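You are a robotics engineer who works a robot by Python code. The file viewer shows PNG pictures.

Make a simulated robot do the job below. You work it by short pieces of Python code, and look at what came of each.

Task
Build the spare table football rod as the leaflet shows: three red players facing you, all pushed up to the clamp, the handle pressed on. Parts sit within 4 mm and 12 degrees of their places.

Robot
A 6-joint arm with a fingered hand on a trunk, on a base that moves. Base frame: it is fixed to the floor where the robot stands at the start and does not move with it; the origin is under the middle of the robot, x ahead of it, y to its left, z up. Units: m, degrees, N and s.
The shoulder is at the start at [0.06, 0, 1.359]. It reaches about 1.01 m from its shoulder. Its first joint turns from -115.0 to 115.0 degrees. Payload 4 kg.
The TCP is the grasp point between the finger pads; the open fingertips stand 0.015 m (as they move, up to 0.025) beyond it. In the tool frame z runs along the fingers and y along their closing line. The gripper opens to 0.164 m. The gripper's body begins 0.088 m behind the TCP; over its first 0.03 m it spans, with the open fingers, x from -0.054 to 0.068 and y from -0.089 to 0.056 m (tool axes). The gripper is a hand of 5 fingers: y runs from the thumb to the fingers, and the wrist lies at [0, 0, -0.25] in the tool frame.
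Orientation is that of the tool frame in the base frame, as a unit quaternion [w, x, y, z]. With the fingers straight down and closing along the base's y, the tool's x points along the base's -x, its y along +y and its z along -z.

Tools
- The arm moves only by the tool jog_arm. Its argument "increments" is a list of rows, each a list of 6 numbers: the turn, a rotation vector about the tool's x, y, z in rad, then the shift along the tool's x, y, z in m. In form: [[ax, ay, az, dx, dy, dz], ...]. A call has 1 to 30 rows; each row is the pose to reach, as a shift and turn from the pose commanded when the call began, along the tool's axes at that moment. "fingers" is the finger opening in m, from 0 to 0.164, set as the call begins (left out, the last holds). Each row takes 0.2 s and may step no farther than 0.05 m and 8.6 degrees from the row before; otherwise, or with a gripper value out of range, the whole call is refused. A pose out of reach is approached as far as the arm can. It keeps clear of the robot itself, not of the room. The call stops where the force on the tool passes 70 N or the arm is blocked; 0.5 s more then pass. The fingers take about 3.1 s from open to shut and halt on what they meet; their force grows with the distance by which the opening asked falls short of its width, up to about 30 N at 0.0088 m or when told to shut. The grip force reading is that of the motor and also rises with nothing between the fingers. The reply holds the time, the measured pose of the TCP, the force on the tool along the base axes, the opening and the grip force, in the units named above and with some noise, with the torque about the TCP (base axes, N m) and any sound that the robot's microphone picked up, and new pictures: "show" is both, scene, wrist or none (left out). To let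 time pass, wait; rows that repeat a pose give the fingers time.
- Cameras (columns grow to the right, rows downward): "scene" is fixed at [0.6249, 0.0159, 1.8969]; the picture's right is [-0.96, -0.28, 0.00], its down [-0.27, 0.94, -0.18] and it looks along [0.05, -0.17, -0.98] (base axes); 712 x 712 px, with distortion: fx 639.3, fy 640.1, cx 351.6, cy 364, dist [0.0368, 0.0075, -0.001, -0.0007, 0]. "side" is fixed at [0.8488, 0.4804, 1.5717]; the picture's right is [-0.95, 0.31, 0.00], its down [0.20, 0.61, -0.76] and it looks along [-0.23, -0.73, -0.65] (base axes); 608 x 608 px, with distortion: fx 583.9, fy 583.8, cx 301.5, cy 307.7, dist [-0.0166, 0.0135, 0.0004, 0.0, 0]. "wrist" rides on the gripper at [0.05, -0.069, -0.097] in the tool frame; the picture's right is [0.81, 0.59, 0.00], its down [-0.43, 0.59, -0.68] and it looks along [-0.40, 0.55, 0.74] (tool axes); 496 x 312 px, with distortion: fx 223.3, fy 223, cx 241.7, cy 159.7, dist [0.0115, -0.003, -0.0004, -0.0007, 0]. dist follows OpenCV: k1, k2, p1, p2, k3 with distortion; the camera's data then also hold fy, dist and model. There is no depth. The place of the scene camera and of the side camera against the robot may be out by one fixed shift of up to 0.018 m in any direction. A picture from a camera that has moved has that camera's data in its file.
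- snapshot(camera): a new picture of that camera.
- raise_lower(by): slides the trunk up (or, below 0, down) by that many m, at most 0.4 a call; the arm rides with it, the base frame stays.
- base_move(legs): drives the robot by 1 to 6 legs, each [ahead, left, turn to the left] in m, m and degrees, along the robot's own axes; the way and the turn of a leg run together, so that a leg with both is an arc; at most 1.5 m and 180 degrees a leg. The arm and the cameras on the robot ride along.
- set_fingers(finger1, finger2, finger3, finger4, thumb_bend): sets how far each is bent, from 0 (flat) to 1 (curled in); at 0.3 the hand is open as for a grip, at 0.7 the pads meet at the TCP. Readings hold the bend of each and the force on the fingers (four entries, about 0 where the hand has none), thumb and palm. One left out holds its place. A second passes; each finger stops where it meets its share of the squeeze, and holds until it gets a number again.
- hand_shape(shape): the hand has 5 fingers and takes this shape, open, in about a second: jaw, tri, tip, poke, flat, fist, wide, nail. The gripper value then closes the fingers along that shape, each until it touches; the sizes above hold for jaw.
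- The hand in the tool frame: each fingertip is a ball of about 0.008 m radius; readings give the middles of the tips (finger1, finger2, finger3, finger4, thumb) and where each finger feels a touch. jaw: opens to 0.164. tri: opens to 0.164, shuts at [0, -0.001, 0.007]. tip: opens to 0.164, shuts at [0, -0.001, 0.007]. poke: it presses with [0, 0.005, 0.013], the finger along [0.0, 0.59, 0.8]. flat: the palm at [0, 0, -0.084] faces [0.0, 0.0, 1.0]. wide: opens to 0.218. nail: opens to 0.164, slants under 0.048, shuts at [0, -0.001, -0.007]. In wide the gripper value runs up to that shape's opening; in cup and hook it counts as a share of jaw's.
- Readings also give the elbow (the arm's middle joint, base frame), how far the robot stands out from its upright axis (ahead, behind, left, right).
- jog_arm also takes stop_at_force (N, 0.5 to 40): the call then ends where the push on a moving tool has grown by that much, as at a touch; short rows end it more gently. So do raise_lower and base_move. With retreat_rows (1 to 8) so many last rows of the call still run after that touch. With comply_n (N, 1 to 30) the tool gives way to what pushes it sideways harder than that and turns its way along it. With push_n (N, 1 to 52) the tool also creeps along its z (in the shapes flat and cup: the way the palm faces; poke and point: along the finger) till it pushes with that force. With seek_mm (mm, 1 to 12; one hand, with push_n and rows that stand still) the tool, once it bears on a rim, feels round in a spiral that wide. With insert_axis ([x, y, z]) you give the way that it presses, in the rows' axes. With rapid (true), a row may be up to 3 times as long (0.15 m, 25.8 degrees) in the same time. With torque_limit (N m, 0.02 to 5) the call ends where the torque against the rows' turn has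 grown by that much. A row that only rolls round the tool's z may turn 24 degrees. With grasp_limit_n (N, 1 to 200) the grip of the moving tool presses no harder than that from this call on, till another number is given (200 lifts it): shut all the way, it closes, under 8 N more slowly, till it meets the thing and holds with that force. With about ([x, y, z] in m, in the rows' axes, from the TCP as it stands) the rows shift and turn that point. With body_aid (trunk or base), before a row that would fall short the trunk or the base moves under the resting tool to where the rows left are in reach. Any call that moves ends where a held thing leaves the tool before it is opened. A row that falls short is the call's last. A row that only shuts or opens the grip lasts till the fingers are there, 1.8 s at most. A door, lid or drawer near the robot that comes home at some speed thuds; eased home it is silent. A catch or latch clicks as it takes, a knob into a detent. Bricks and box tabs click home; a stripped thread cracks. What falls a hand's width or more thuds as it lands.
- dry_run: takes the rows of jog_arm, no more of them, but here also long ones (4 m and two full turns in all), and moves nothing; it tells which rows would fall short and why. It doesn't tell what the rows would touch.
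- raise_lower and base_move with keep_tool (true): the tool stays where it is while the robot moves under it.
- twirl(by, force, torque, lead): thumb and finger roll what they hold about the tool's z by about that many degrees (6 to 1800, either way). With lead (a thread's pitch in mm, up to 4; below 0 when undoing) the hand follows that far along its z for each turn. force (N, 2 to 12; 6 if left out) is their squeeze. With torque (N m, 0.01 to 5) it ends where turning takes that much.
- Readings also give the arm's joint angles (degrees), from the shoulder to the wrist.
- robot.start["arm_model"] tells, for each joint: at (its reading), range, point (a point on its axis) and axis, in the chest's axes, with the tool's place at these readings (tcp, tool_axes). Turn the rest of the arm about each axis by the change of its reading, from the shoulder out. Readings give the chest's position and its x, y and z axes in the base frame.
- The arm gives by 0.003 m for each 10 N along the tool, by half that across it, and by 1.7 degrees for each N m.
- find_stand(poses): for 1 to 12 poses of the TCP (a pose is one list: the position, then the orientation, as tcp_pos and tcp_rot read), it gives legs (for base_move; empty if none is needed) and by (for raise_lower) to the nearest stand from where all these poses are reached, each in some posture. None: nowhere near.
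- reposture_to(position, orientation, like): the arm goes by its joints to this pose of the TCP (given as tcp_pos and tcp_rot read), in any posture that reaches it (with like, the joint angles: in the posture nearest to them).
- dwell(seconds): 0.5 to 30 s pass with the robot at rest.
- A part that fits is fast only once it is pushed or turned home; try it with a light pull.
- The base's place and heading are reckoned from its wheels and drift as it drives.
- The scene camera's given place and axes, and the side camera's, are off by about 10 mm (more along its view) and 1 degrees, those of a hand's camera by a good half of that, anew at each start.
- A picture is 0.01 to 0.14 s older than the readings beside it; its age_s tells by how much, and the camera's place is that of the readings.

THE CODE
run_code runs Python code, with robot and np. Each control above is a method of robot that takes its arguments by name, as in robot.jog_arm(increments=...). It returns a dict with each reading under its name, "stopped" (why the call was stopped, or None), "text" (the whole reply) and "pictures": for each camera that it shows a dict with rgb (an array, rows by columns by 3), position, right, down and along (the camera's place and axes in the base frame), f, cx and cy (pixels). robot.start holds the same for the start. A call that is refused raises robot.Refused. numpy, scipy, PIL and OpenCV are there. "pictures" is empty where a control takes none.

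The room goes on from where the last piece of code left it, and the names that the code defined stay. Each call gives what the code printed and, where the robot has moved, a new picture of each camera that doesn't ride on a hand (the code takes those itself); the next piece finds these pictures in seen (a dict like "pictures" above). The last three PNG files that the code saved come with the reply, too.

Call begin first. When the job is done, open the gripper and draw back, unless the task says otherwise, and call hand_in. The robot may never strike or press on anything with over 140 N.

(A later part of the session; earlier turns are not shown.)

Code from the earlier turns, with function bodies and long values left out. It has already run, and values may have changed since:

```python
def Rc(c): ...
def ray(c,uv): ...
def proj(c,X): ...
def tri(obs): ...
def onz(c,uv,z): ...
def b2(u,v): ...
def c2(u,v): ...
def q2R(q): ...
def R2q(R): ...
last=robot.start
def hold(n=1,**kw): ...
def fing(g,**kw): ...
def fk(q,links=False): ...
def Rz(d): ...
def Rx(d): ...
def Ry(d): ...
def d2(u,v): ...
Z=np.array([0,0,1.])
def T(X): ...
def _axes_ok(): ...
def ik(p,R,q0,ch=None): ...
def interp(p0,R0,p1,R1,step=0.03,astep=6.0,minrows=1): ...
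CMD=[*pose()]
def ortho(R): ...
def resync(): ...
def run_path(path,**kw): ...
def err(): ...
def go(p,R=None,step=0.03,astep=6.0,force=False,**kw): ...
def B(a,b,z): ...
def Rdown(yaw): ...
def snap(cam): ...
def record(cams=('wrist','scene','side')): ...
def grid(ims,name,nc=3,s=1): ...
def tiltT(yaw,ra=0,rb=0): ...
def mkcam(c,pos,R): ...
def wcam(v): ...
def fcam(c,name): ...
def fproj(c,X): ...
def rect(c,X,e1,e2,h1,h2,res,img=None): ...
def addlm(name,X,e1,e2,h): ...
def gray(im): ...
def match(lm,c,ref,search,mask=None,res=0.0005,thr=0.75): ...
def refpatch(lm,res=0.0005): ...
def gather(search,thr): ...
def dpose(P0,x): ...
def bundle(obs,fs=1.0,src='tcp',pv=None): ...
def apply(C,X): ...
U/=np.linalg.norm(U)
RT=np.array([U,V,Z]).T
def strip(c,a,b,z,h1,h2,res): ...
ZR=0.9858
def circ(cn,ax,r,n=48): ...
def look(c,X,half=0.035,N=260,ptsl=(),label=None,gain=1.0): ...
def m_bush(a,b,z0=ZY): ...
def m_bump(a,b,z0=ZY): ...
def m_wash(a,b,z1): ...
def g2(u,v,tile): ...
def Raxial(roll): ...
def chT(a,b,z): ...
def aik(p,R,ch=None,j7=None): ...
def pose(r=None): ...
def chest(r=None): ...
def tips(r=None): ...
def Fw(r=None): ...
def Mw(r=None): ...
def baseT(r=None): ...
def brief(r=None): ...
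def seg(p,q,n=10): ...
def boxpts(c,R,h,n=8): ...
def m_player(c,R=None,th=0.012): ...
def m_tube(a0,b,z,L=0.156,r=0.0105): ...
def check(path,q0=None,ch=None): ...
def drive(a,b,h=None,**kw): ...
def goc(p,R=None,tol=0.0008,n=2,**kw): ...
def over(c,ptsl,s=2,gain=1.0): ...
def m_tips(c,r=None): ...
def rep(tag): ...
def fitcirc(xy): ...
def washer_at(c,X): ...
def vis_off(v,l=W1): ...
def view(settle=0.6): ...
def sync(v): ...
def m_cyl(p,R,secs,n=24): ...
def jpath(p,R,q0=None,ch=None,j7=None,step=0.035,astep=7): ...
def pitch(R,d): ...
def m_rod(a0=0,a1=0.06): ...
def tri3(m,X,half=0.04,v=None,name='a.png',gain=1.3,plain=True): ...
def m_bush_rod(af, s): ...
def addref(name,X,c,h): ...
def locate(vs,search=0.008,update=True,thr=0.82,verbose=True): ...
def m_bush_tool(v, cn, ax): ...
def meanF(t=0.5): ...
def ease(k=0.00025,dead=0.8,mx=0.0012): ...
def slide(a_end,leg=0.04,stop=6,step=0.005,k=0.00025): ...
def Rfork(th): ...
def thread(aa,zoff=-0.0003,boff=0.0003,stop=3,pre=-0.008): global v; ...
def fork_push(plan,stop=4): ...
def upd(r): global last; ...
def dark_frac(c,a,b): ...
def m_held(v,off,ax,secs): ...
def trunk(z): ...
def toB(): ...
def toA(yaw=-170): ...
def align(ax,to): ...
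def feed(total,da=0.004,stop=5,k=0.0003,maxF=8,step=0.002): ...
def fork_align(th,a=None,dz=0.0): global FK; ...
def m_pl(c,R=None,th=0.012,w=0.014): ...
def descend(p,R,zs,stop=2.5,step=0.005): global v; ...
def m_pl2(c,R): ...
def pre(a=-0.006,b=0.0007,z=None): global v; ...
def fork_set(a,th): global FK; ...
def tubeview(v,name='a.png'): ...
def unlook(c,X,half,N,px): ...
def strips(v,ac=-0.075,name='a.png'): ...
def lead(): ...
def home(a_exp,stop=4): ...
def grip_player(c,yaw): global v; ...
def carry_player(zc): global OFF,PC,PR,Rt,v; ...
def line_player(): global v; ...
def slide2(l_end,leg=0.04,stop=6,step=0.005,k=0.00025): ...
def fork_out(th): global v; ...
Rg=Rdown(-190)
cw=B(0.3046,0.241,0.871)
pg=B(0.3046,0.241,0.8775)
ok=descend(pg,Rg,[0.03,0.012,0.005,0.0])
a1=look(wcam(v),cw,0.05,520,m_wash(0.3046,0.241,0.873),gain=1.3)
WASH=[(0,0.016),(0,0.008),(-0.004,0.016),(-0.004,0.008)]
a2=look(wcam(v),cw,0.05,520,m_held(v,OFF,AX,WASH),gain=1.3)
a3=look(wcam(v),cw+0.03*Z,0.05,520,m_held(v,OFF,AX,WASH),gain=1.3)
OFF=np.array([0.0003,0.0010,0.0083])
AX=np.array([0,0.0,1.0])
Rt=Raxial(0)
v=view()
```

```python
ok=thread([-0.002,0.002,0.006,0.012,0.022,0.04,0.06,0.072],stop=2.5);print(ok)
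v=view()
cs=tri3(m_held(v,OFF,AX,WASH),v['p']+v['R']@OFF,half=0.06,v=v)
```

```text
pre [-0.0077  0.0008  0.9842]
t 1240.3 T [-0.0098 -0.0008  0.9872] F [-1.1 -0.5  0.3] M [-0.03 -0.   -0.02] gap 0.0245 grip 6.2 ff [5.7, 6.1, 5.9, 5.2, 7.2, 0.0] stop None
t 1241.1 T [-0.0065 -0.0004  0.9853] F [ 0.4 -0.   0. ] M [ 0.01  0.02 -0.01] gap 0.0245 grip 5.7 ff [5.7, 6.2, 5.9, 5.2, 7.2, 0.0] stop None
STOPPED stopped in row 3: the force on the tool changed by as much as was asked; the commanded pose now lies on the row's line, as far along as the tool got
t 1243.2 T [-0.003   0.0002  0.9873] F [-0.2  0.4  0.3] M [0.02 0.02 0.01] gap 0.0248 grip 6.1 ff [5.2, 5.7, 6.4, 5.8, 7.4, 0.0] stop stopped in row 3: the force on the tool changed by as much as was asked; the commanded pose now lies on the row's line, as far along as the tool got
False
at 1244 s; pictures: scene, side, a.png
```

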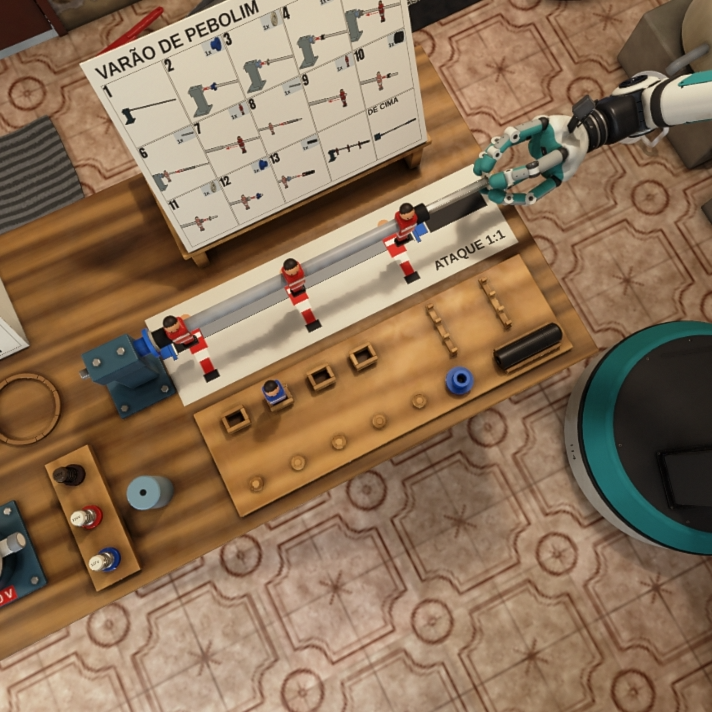

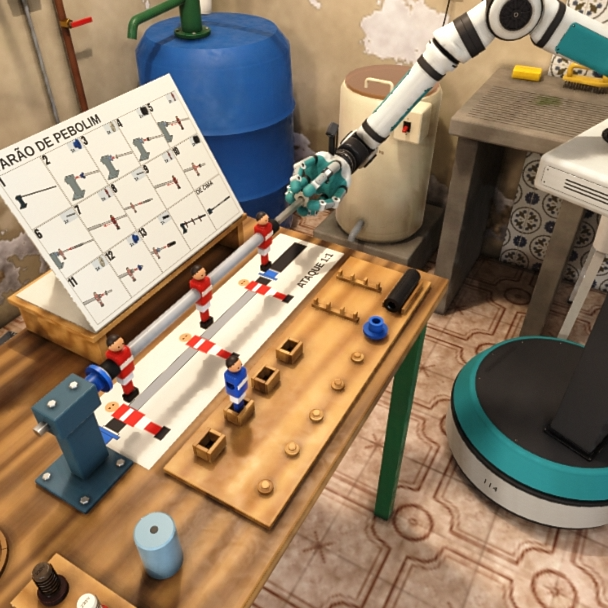

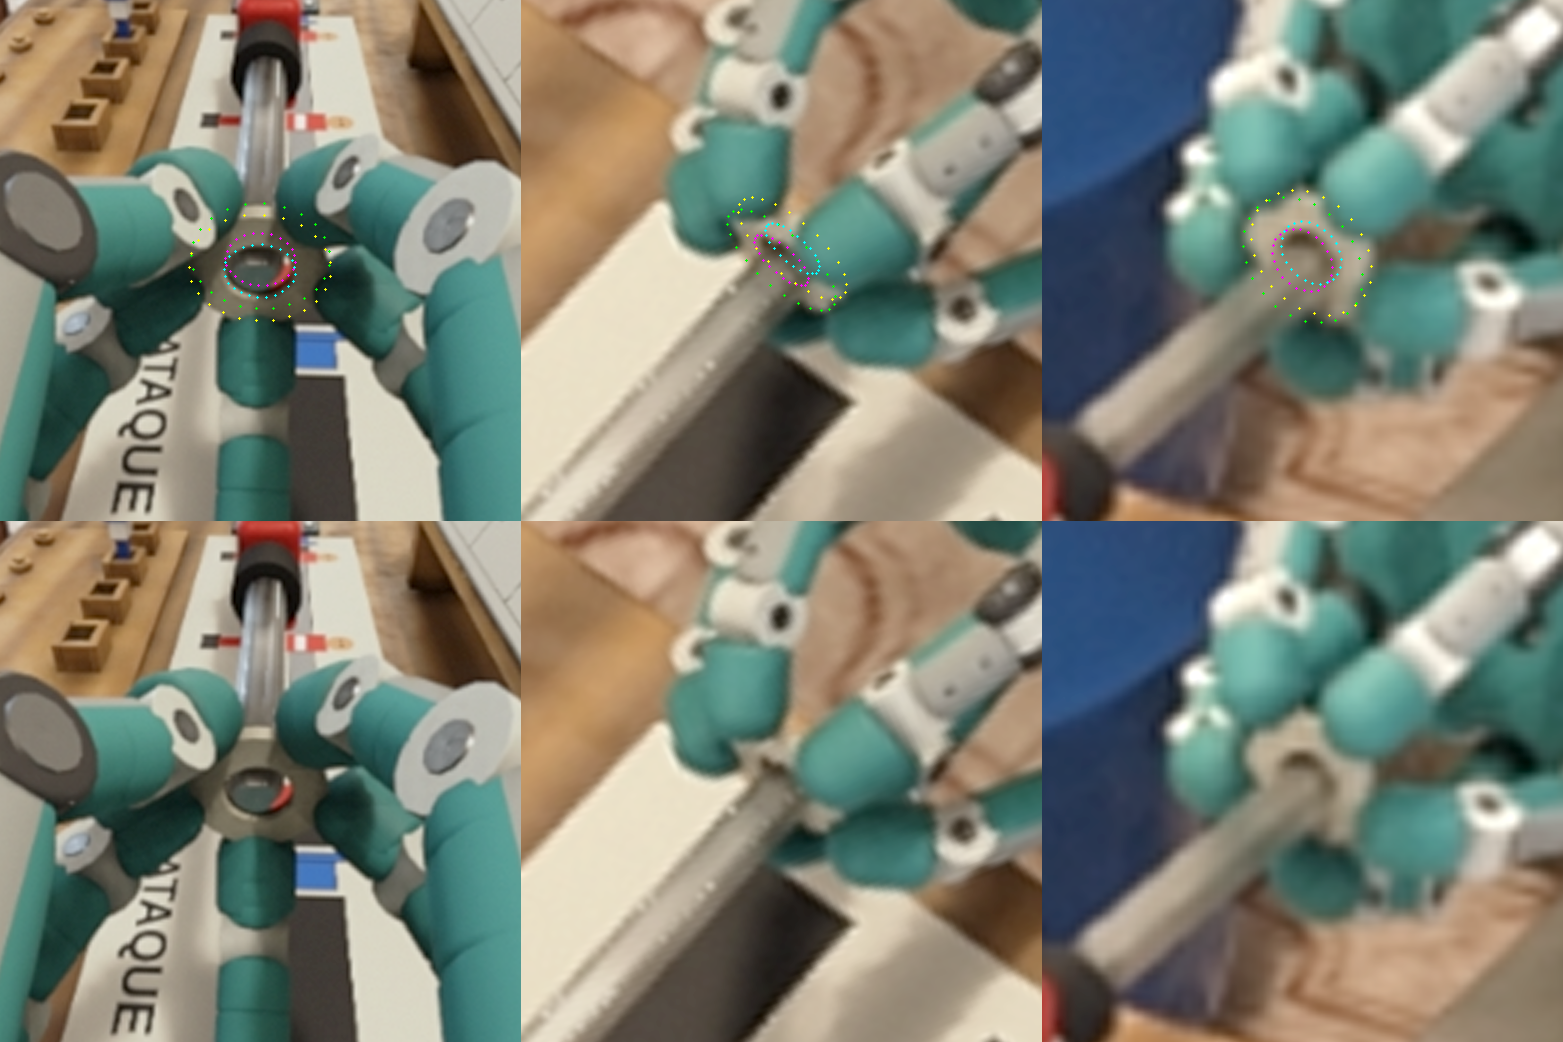

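```python
locate([v],update=False);print(T(v['p']+v['R']@OFF));sync(v)
a=T(v['p']+v['R']@OFF)[0]
go(B(a,0.0005,ZR-0.0004)-Rt@OFF,Rt,stop_at_force=3);print(T(pose()[0]+pose()[1]@OFF),meanF())
ok=feed(0.012,0.002,stop=3.5,step=0.001);print(ok)
v=view()
cs=tri3(m_held(v,OFF,AX,WASH),v['p']+v['R']@OFF,half=0.045,v=v)
```

```text
loc OK n [28] inl 25 med 0.11 shift [-0.4  0.5] deg -0.0 pv [[-0.0, 0.1, 0.3]]
[ 0.0049 -0.0008  0.987 ]
[0.0067 0.0006 0.9857] [-0.2266 -0.0058  0.31  ]
F0 [-0.4 -0.4 -0. ] F [-0.3 -1.1  0.6] M [0.01 0.02 0.  ] at [0.0078 0.0008 0.9849]
F0 [-0.4 -0.5  0.7] F [0.1 0.8 0.6] M [ 0.01 -0.02  0.01] at [ 0.009 -0.     0.984]
F0 [0.2 0.1 0.1] F [-0.9  0.8  1.2] M [0.   0.   0.06] at [ 0.0114 -0.0005  0.9854]
F0 [-1.   1.4  1.4] F [-1.  -1.8 -0.3] M [ 0.02  0.01 -0.03] at [0.0131 0.0002 0.9853]
F0 [-0.1 -0.6  0.1] F [-0.5 -2.   0.3] M [ 0.02 -0.01  0.01] at [0.0164 0.0002 0.984 ]
F0 [-0.1 -1.7  1. ] F [-0.5 -1.1  0.8] M [-0.03 -0.02 -0.01] at [0.0177 0.0004 0.9856]
True
at 1253 s; pictures: scene, side, a.png
```

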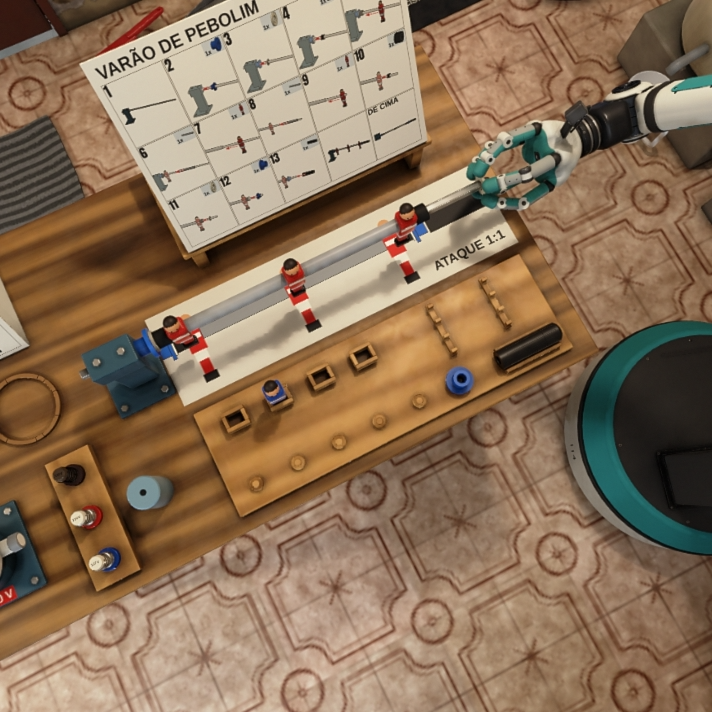

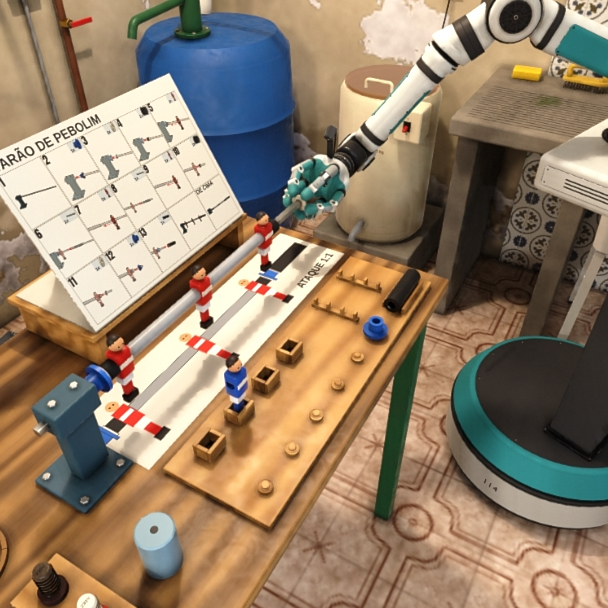

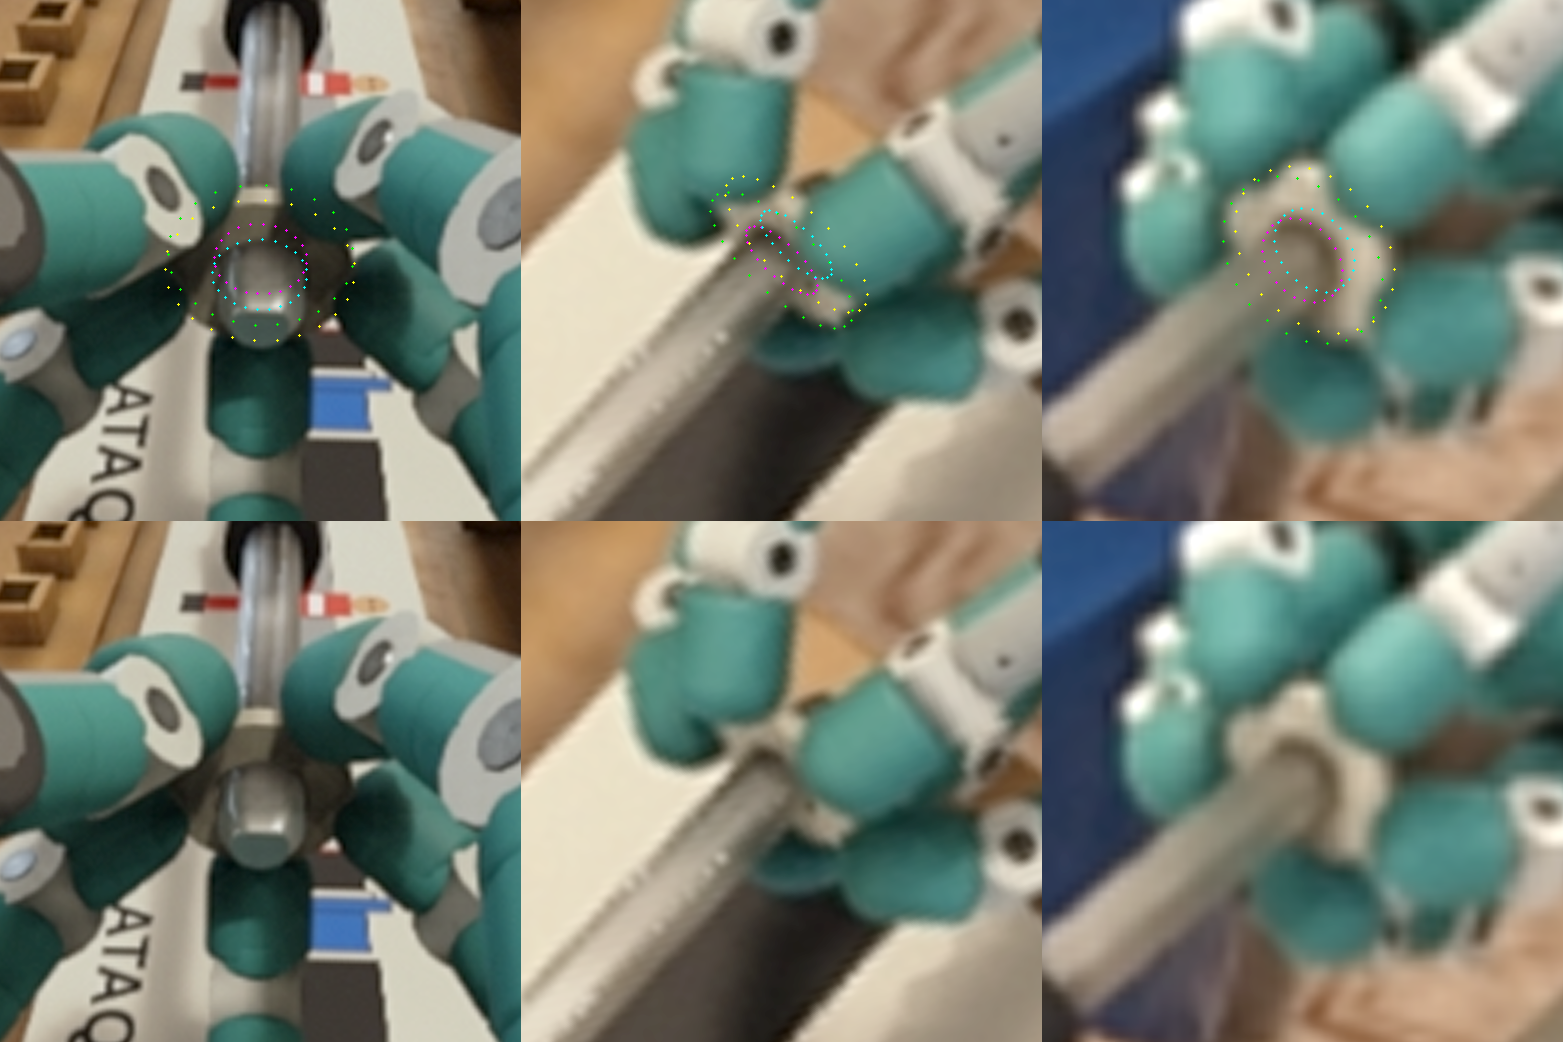

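```python
ok=feed(0.054,0.018,stop=5,step=0.004);print(ok);assert ok
fing(0.05);brief()
r=go(CMD[0]-0.105*U,step=0.01,stop_at_force=4);brief()
if r['stopped']: print(r['stopped']); r=go(B(-0.045,0.0003,ZR),step=0.01,stop_at_force=4);brief()
assert T(pose()[0])[0]<-0.03
v=view();a1=look(wcam(v),B(0.07,0,ZR),0.06,520,gain=1.3)
v=toA()
fing(0.0445);hold(3);print(np.array(last['fingertips']))
go(B(0.1,0.1,1.11),Rdown(-220))
ok=fork_set(0.03,30);print(ok)
r=upd(robot.set_fingers(finger1=0.45,finger4=0.45,thumb_bend=0.3));hold(4);print(np.array(last['fingertips']))
v=view();cs=tri3([],B(0.08,0,ZR+0.005),half=0.07,v=v)
```

```text
F0 [-0.6 -1.4  0.8] F [-0.2  1.1  0.5] M [-0.01 -0.    0.02] at [ 0.0373 -0.0004  0.9846]
F0 [0.  0.9 0.5] F [0.1 1.5 0.6] M [0.   0.   0.01] at [ 0.0525 -0.0013  0.9847]
F0 [-0.   1.5  0.4] F [-0.7 -0.6  0.2] M [ 0.02 -0.02 -0.03] at [ 0.0706 -0.0002  0.985 ]
True
t 1260.4 T [0.0622 0.0006 0.986 ] F [-0.1  0.3 -0.3] M [ 0.01  0.02 -0.01] gap 0.0486 grip 0.1 ff [0.1, 0.0, 0.0, 0.1, 0.1, 0.1] stop None
t 1265.1 T [-0.0421  0.0021  0.9858] F [-1.1 -0.2  0.5] M [-0.01 -0.02  0.  ] gap 0.0494 grip 0.1 ff [0.0, 0.0, 0.0, 0.1, 0.1, 0.1] stop None
base [   0.213    0.644 -109.966] stopped None stands [0.439, 0.334, 0.31, 0.308]
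loc OK n [13] inl 13 med 0.08 shift [ 5.2 -1.5] deg 0.21 pv [[0.0, -0.0, -0.3]]
loc OK n [40] inl 39 med 0.14 shift [ 0. -0.] deg 0.01 pv [[0.0, -0.0, -0.4]]
[   0.2164    0.6424 -109.7427]
[[ 0.029  -0.0101  0.0072]
 [ 0.0176  0.0235  0.0071]
 [-0.0184  0.0246  0.0059]
 [-0.029  -0.0088  0.006 ]
 [ 0.0003 -0.0301  0.0067]]
t 1292.0 T [ 0.0486 -0.0015  1.0037] F [-0.8 -0.1  0. ] M [ 0.01  0.   -0.03] gap 0.0442 grip 0.1 ff [0.0, 0.1, 0.1, 0.1, 0.0, 0.0] stop None
True
[[ 0.0491 -0.0161  0.0074]
 [ 0.0176  0.0235  0.0071]
 [-0.0184  0.0246  0.0059]
 [-0.0487 -0.016   0.0075]
 [ 0.0002 -0.0704  0.0092]]
at 1295 s; pictures: scene, side, a.png
```

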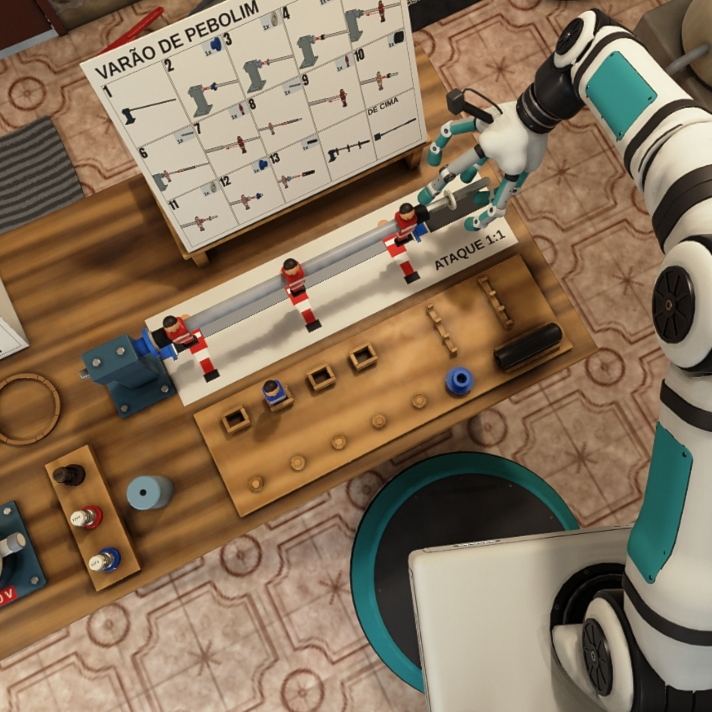

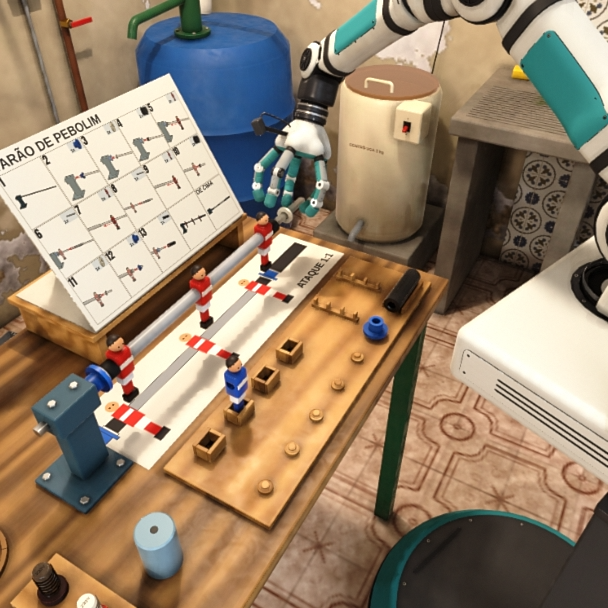

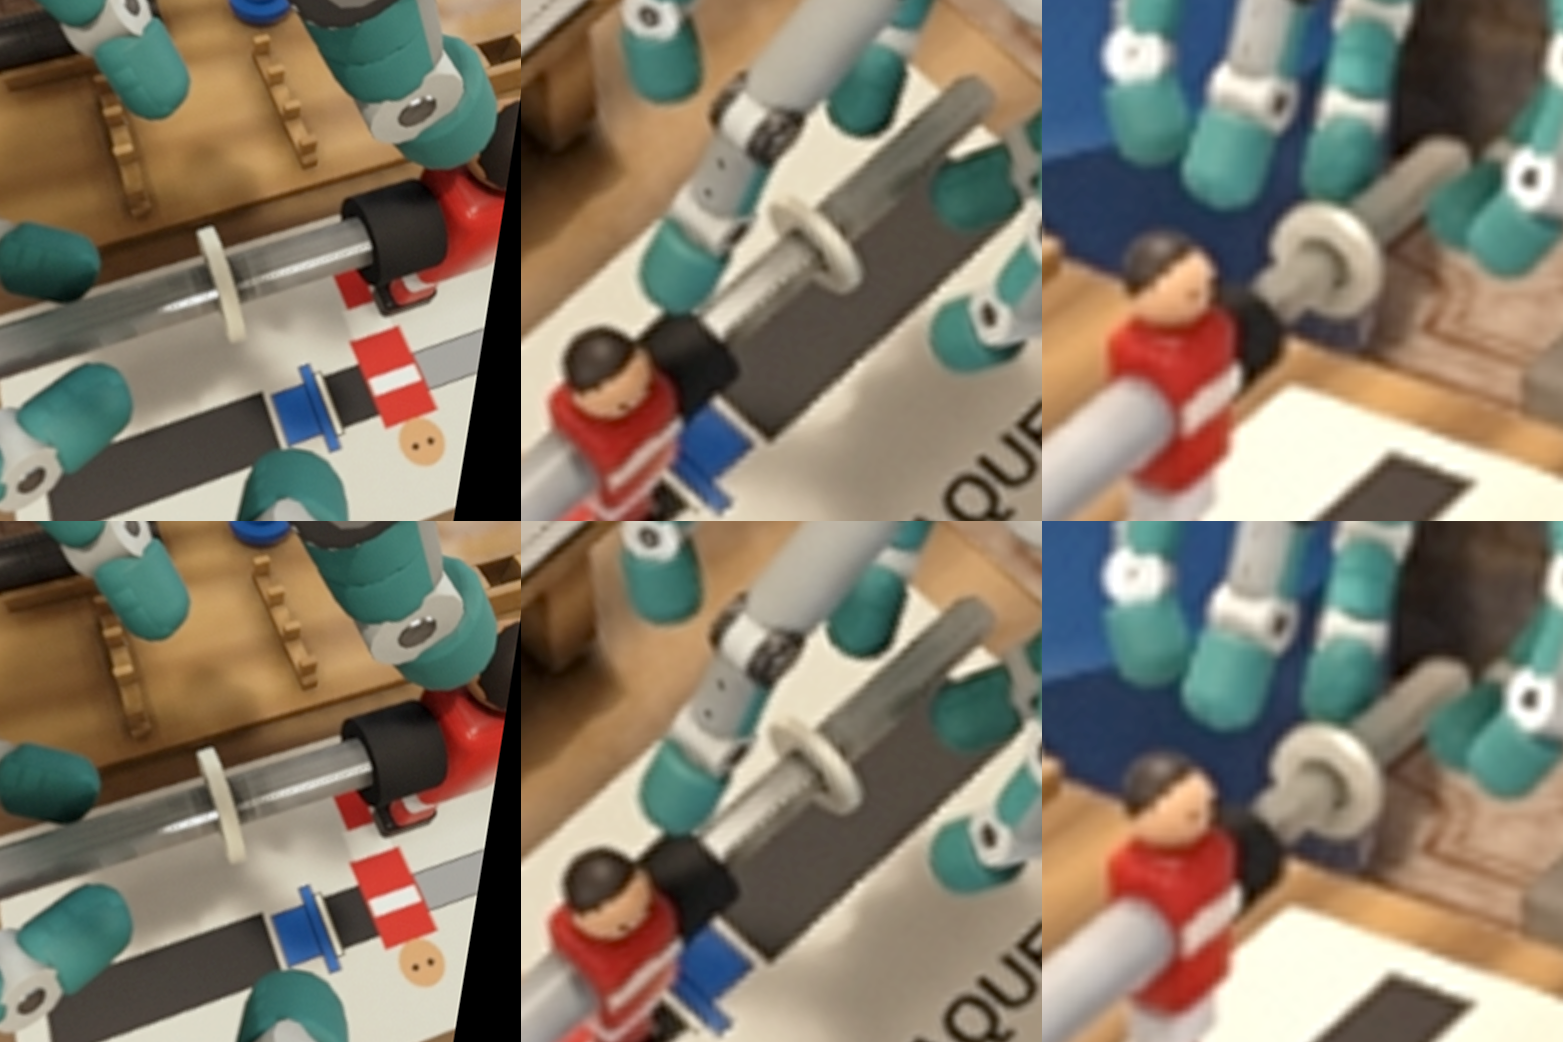

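```python
r=upd(robot.set_fingers(thumb_bend=0.15));hold(4);ft=np.array(last['fingertips']);print(ft,last['bend'])
FK=(ft[1]+ft[2])/2;print('thumb rel',RT.T@Rfork(30)@(ft[4]-FK))
assert (Rfork(30)@(ft[4]-FK))[2]>0.056
ims=fork_push([(0.065,32,0.004),(0.088,34,0.003),(0.106,35,0.0015)],stop=4)
v=view();locate([v],update=False)
mb=[circ(B(0.110,0.0005,ZR),U,0.016,20),circ(B(0.106,0.0005,ZR),U,0.016,20)]
cs=tri3(mb,B(0.115,0,ZR+0.005),half=0.05,v=v)
```

```text
[[ 0.0562 -0.0187  0.0067]
 [ 0.0176  0.0235  0.0071]
 [-0.0184  0.0246  0.0059]
 [-0.0558 -0.0189  0.0074]
 [-0.0002 -0.1016  0.0008]] [0.45, 0.59, 0.59, 0.45, 0.34]
thumb rel [ 0.106  -0.0002  0.0678]
[0.0311 0.0011 0.9862] 0.065 F [ 0.  -0.8  0. ] [0.0, 0.0, 0.0, 0.0, 0.0, 0.0]
[ 0.0629 -0.0005  0.9847] 0.088 F [ 0.1 -0.1 -1.2] [0.0, 0.0, 0.1, 0.0, 0.0, 0.1]
STOPPED stopped in row 12: the force on the tool changed by as much as was asked; the commanded pose now lies on the row's line, as far along as the tool got
[0.0895 0.0012 0.9857] 0.106 F [-2.9  0.9  0.8] [0.0, 0.7, 1.9, 0.0, 0.0, 0.1]
end [ 0.1009 -0.0006  0.9861] [-2.2048 -0.0395  0.64  ] [0.0, 0.6, 1.8, 0.0, 0.0, 0.1]
loc OK n [9] inl 9 med 0.21 shift [1.  0.1] deg -0.43 pv [[0.1, 0.0, -0.2]]
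at 1309 s; pictures: scene, side, a.png
```

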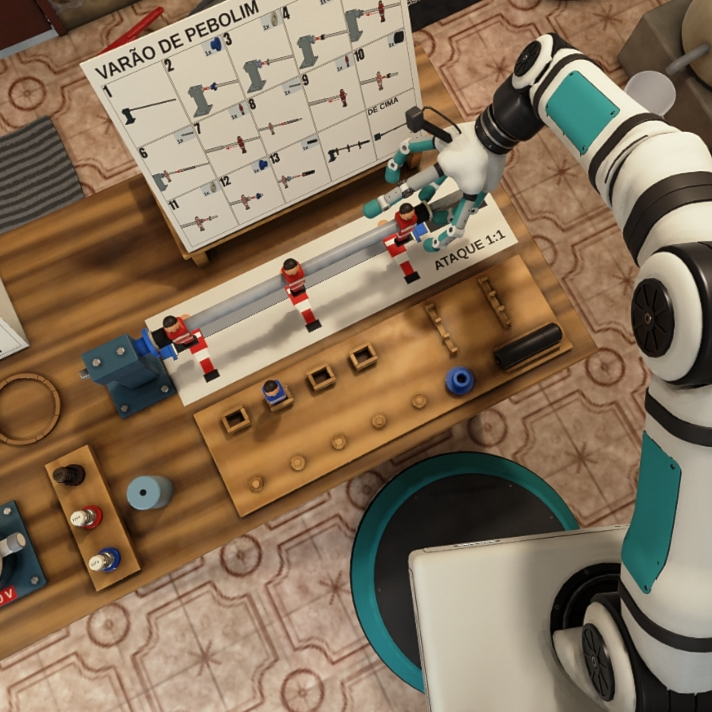

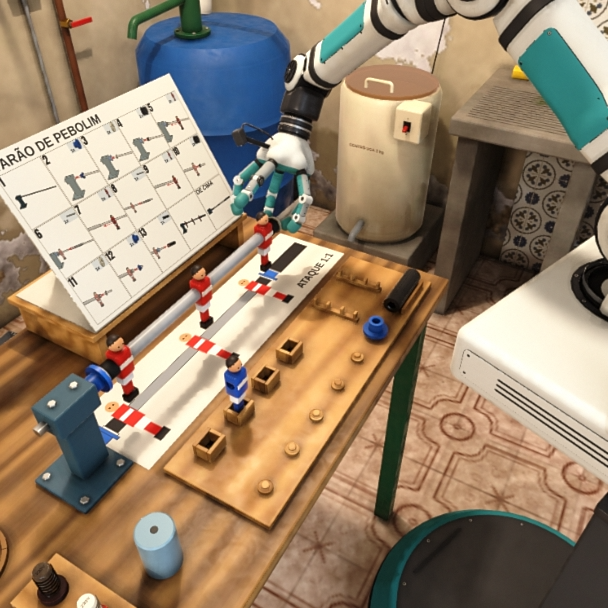

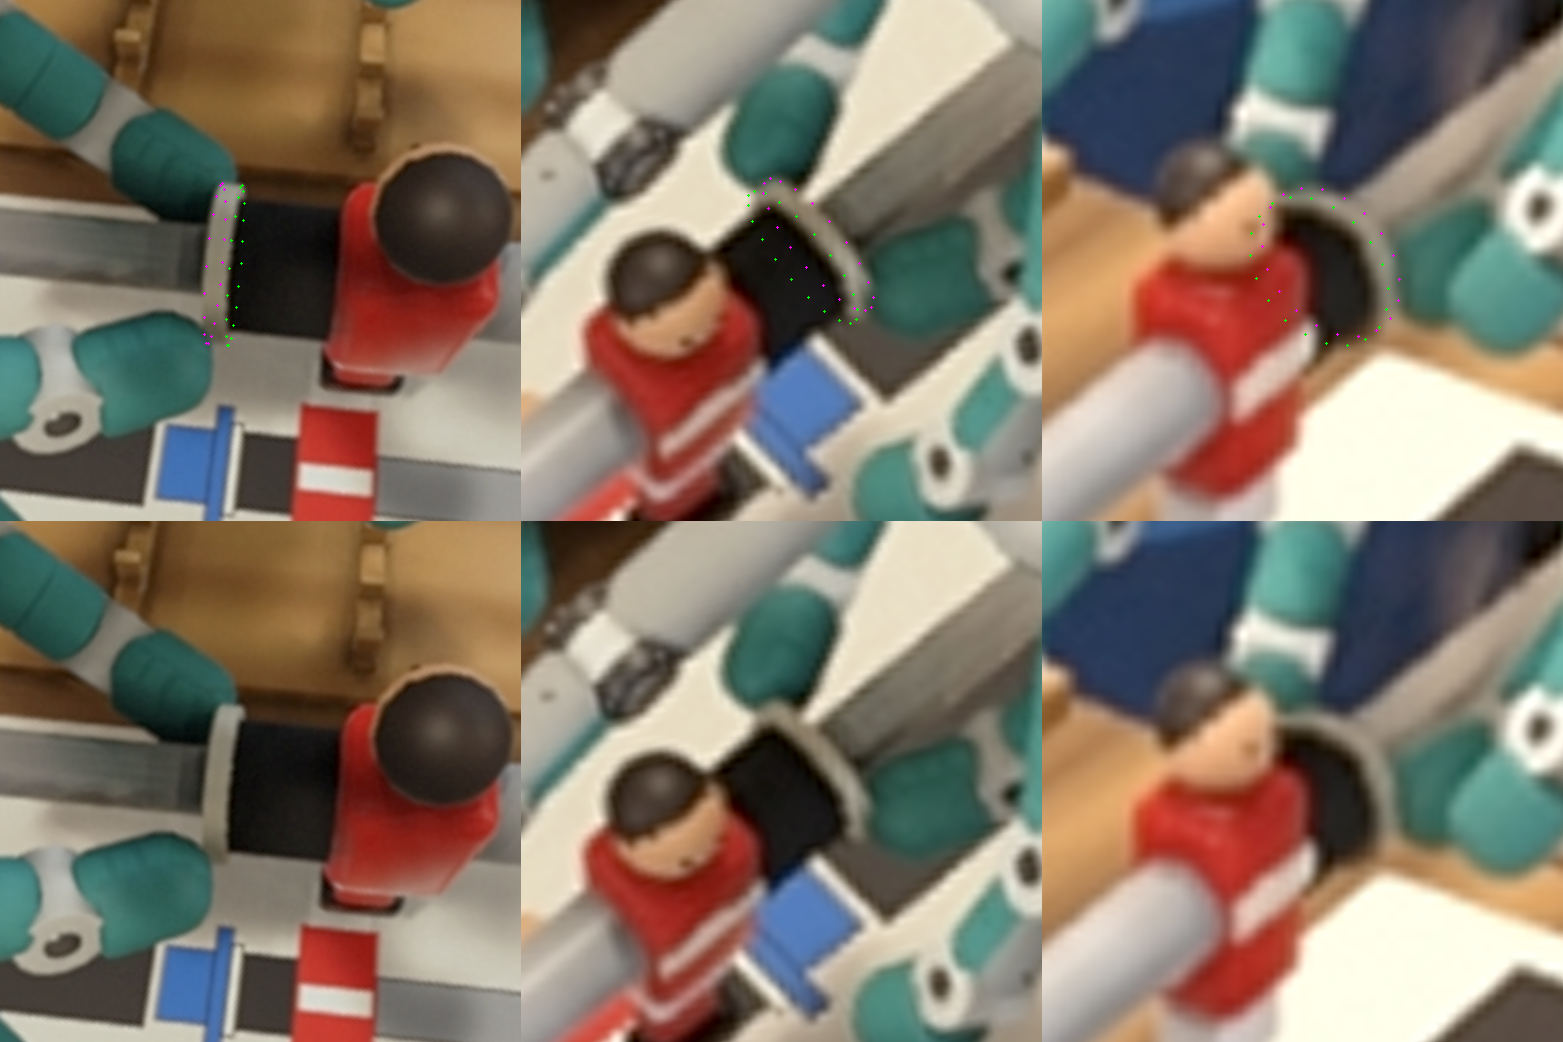

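```python
fork_out(35)
fing(0.048);hold(3)
v=view();locate([v]);sync(v);print(np.array(last['fingertips']))
Rg=Rdown(-190);go(B(0.1613,0.2408,0.95),Rg,step=0.015);v=view();locate([v],update=False);sync(v);print(T(v['p']))
cw=B(0.1613,0.2408,0.88)
cs=tri3(m_bush(0.1613,0.2408,0.869),cw,half=0.05,v=v)
grid([look(c,B(0.09,0.2415,0.879),0.03,520,gain=2.2) for c in cs],'b.png',3)
```

```text
STOPPED stopped in row 3: the held thing left the tool; the commanded pose is now the measured one
t 1314.1 T [ 0.1133 -0.0026  1.1034] F [-0.   0.4  0.2] M [-0.02  0.01  0.03] gap 0.0982 grip 0.2 ff [0.1, 0.0, 0.0, 0.0, 0.0, 0.0] stop None
loc OK n [36] inl 35 med 0.14 shift [-0.6  1. ] deg 0.03 pv [[-0.0, 0.0, 0.1]]
[[ 0.0301 -0.0101  0.0072]
 [ 0.018   0.025   0.0074]
 [-0.0191  0.0264  0.008 ]
 [-0.0299 -0.0096  0.0073]
 [ 0.0002 -0.0318  0.0066]]
loc OK n [10] inl 10 med 0.1 shift [ 0.6 -1. ] deg -0.0 pv [[0.1, -0.1, 0.2]]
[0.1619 0.2405 0.9504]
at 1326 s; pictures: scene, side, a.png, b.png
```

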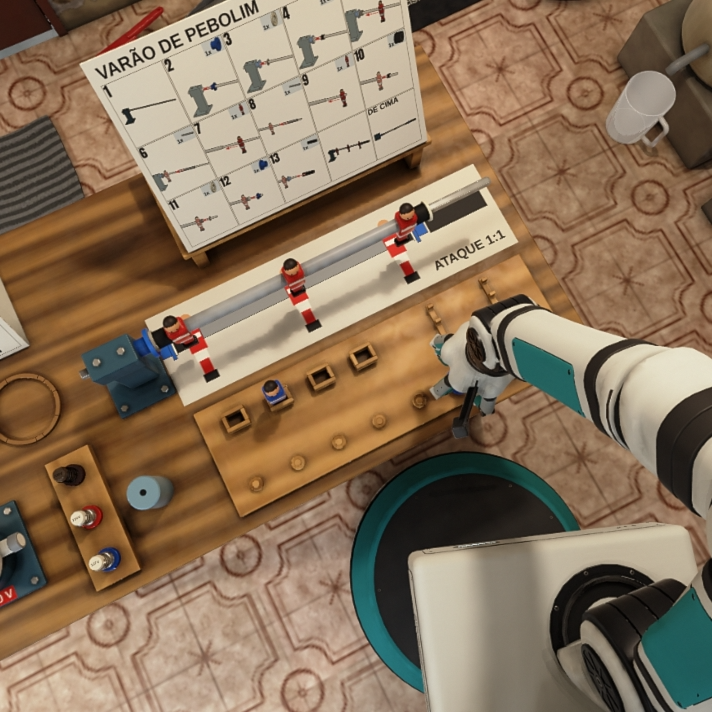

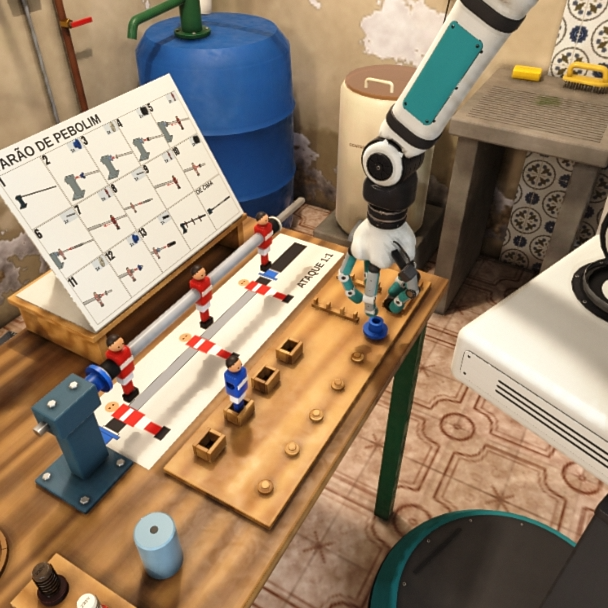

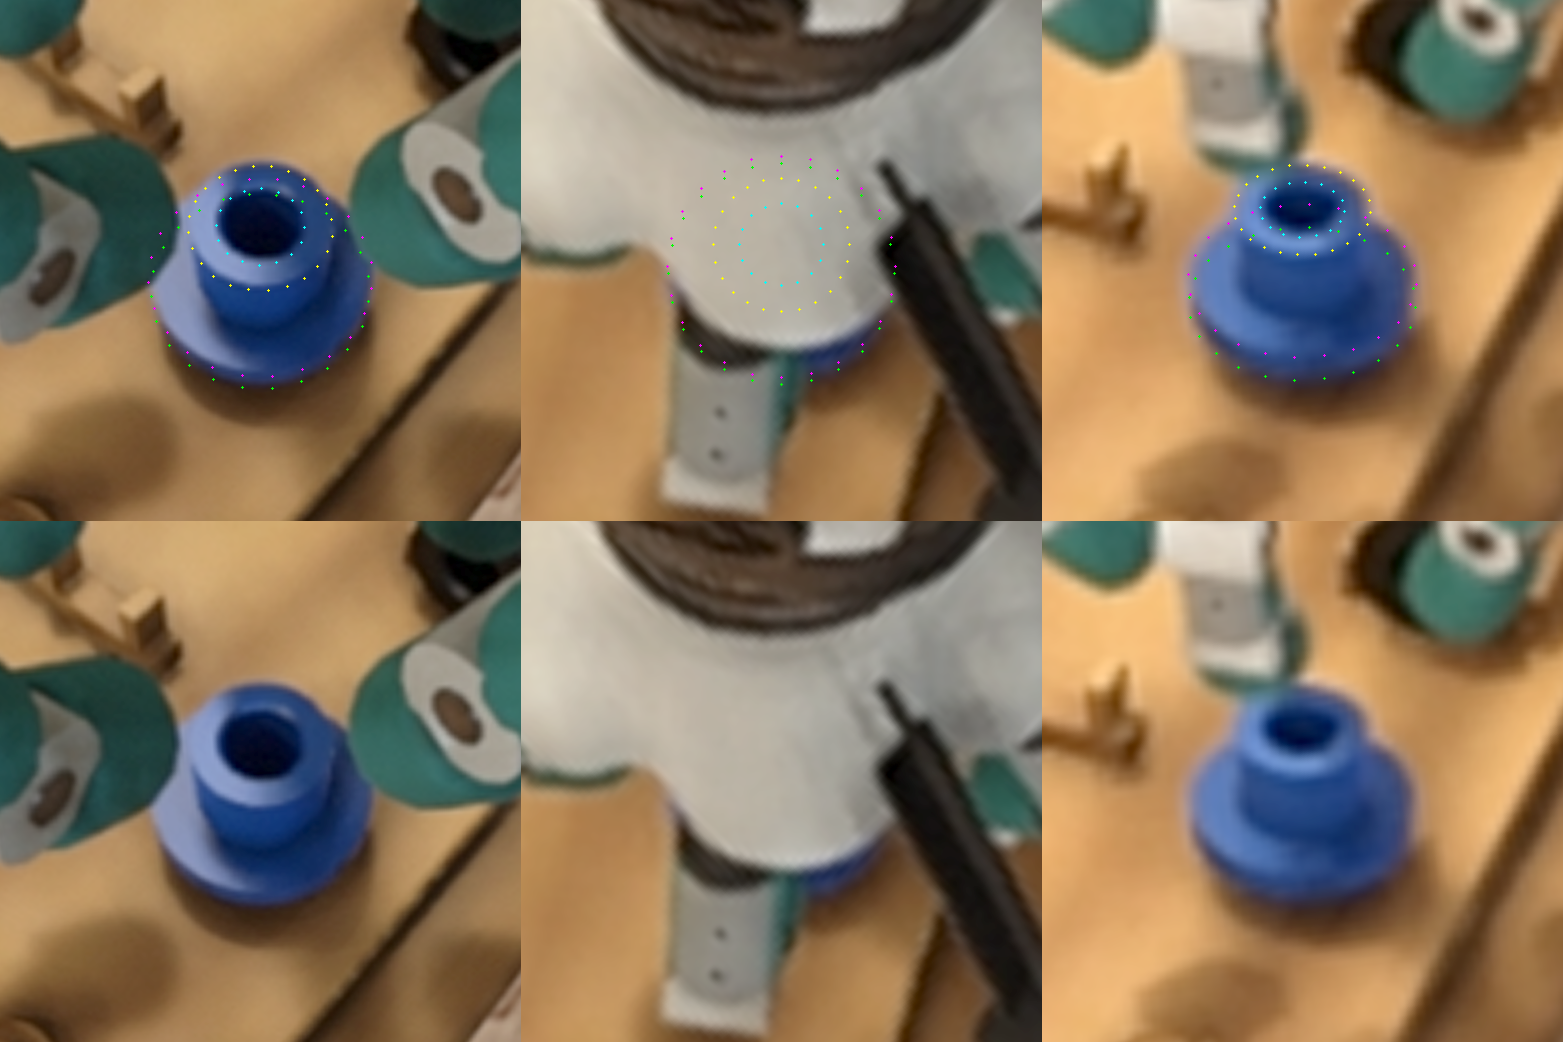

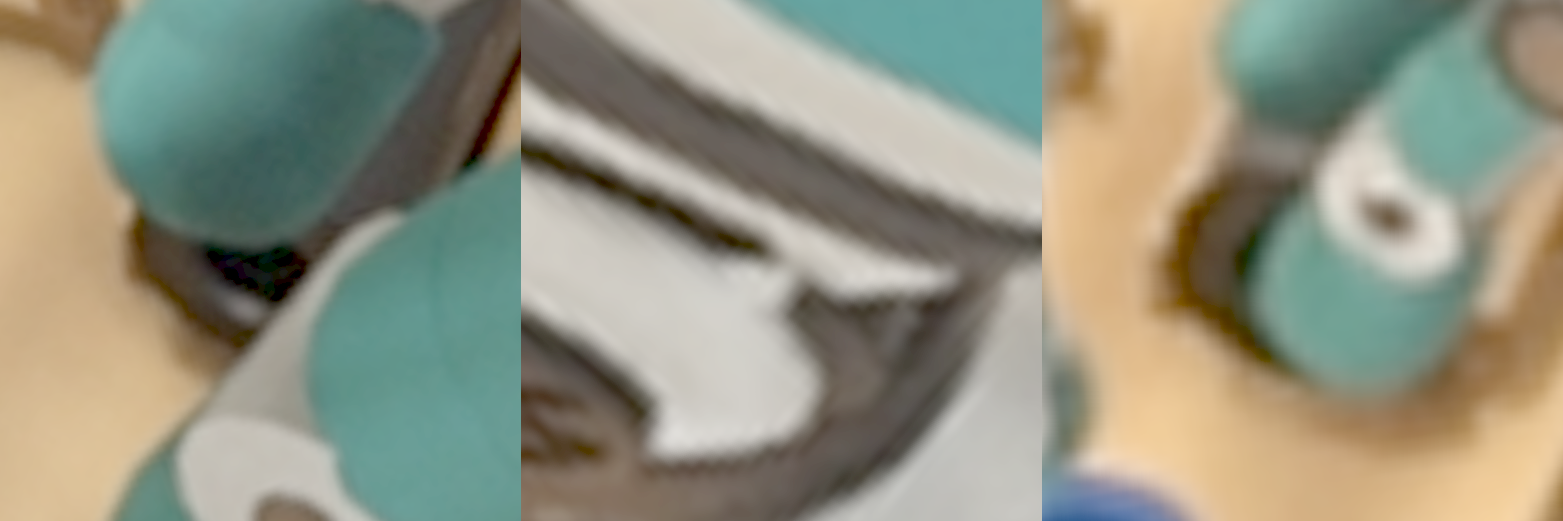

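```python
pg=B(0.1611,0.2408,0.8918)
ok=descend(pg,Rg,[0.03,0.012,0.0]);print(ok)
assert ok
for i in range(2):
    if np.linalg.norm(pg-v['p'])>0.001:
        go(v['p']+0.7*(pg-v['p']),Rg,stop_at_force=2.5);v=view();locate([v],update=False,verbose=False);sync(v);print(T(v['p']))
a1=look(wcam(v),cw,0.05,520,m_bush(0.1613,0.2408,0.869),gain=1.3)
fing(0.036);hold(3)
hold(8,fingers=0.0,grasp_limit_n=10);hold(4);brief();print(np.array(last['fingertips']),last.get('touch'))
v=view();locate([v],update=False);sync(v);print(T(v['p']))
OFF=v['R'].T@(B(0.1613,0.2408,0.869)-v['p']);AX=v['R'].T@(-Z);print(OFF,AX)
BUSH=[(0,0.022),(-0.006,0.022),(-0.024,0.013),(-0.024,0.008)]
a2=look(wcam(v),cw,0.05,520,m_held(v,OFF,AX,BUSH),gain=1.3)
r=go(CMD[0]+0.04*Z,step=0.004,stop_at_force=4);brief();v=view();sync(v)
a3=look(wcam(v),cw+0.04*Z,0.05,520,m_held(v,OFF,AX,BUSH),gain=1.3)
grid([a1,a2,a3],'a.png',3)
```

```text
0.03 [0.1616 0.2424 0.9219] [0.0, 0.1, 0.0, 0.0, 0.1, 0.0]
0.012 [0.1601 0.2399 0.904 ] [0.0, 0.1, 0.1, 0.0, 0.0, 0.0]
0.0 [0.1616 0.2416 0.8925] [0.1, 0.0, 0.0, 0.0, 0.0, 0.1]
True
[0.1616 0.24   0.8916]
[0.1614 0.2404 0.8922]
t 1338.7 T [0.1604 0.2411 0.8921] F [0.2 0.4 0.3] M [0.01 0.01 0.01] gap 0.0174 grip 7.5 ff [6.4, 7.9, 7.4, 7.1, 8.7, 0.0] stop None
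[[ 0.0164 -0.0053  0.0062]
 [ 0.0107  0.0154  0.007 ]
 [-0.0111  0.0156  0.0067]
 [-0.0169 -0.0047  0.0074]
 [-0.0002 -0.0172  0.0073]] [[0.0105, -0.0027, 0.0058], [0.007, 0.0113, 0.0082], [-0.0095, 0.0112, 0.007], [-0.0119, -0.0036, 0.0067], [0.001, -0.0119, 0.0064]]
loc OK n [5] inl 5 med 0.04 shift [ 0.4 -1.1] deg 0.01 pv [[0.0, -0.1, 0.1]]
[0.1611 0.2402 0.8916]
[ 0.     -0.0005  0.0226] [-0.0031  0.0072  1.    ]
t 1342.0 T [0.1591 0.2408 0.9298] F [-0.5 -0.4  0.9] M [ 0.   -0.01  0.  ] gap 0.0178 grip 9.2 ff [7.5, 9.2, 9.5, 7.9, 10.2, 0.0] stop None
at 1343 s; pictures: scene, side, a.png
```

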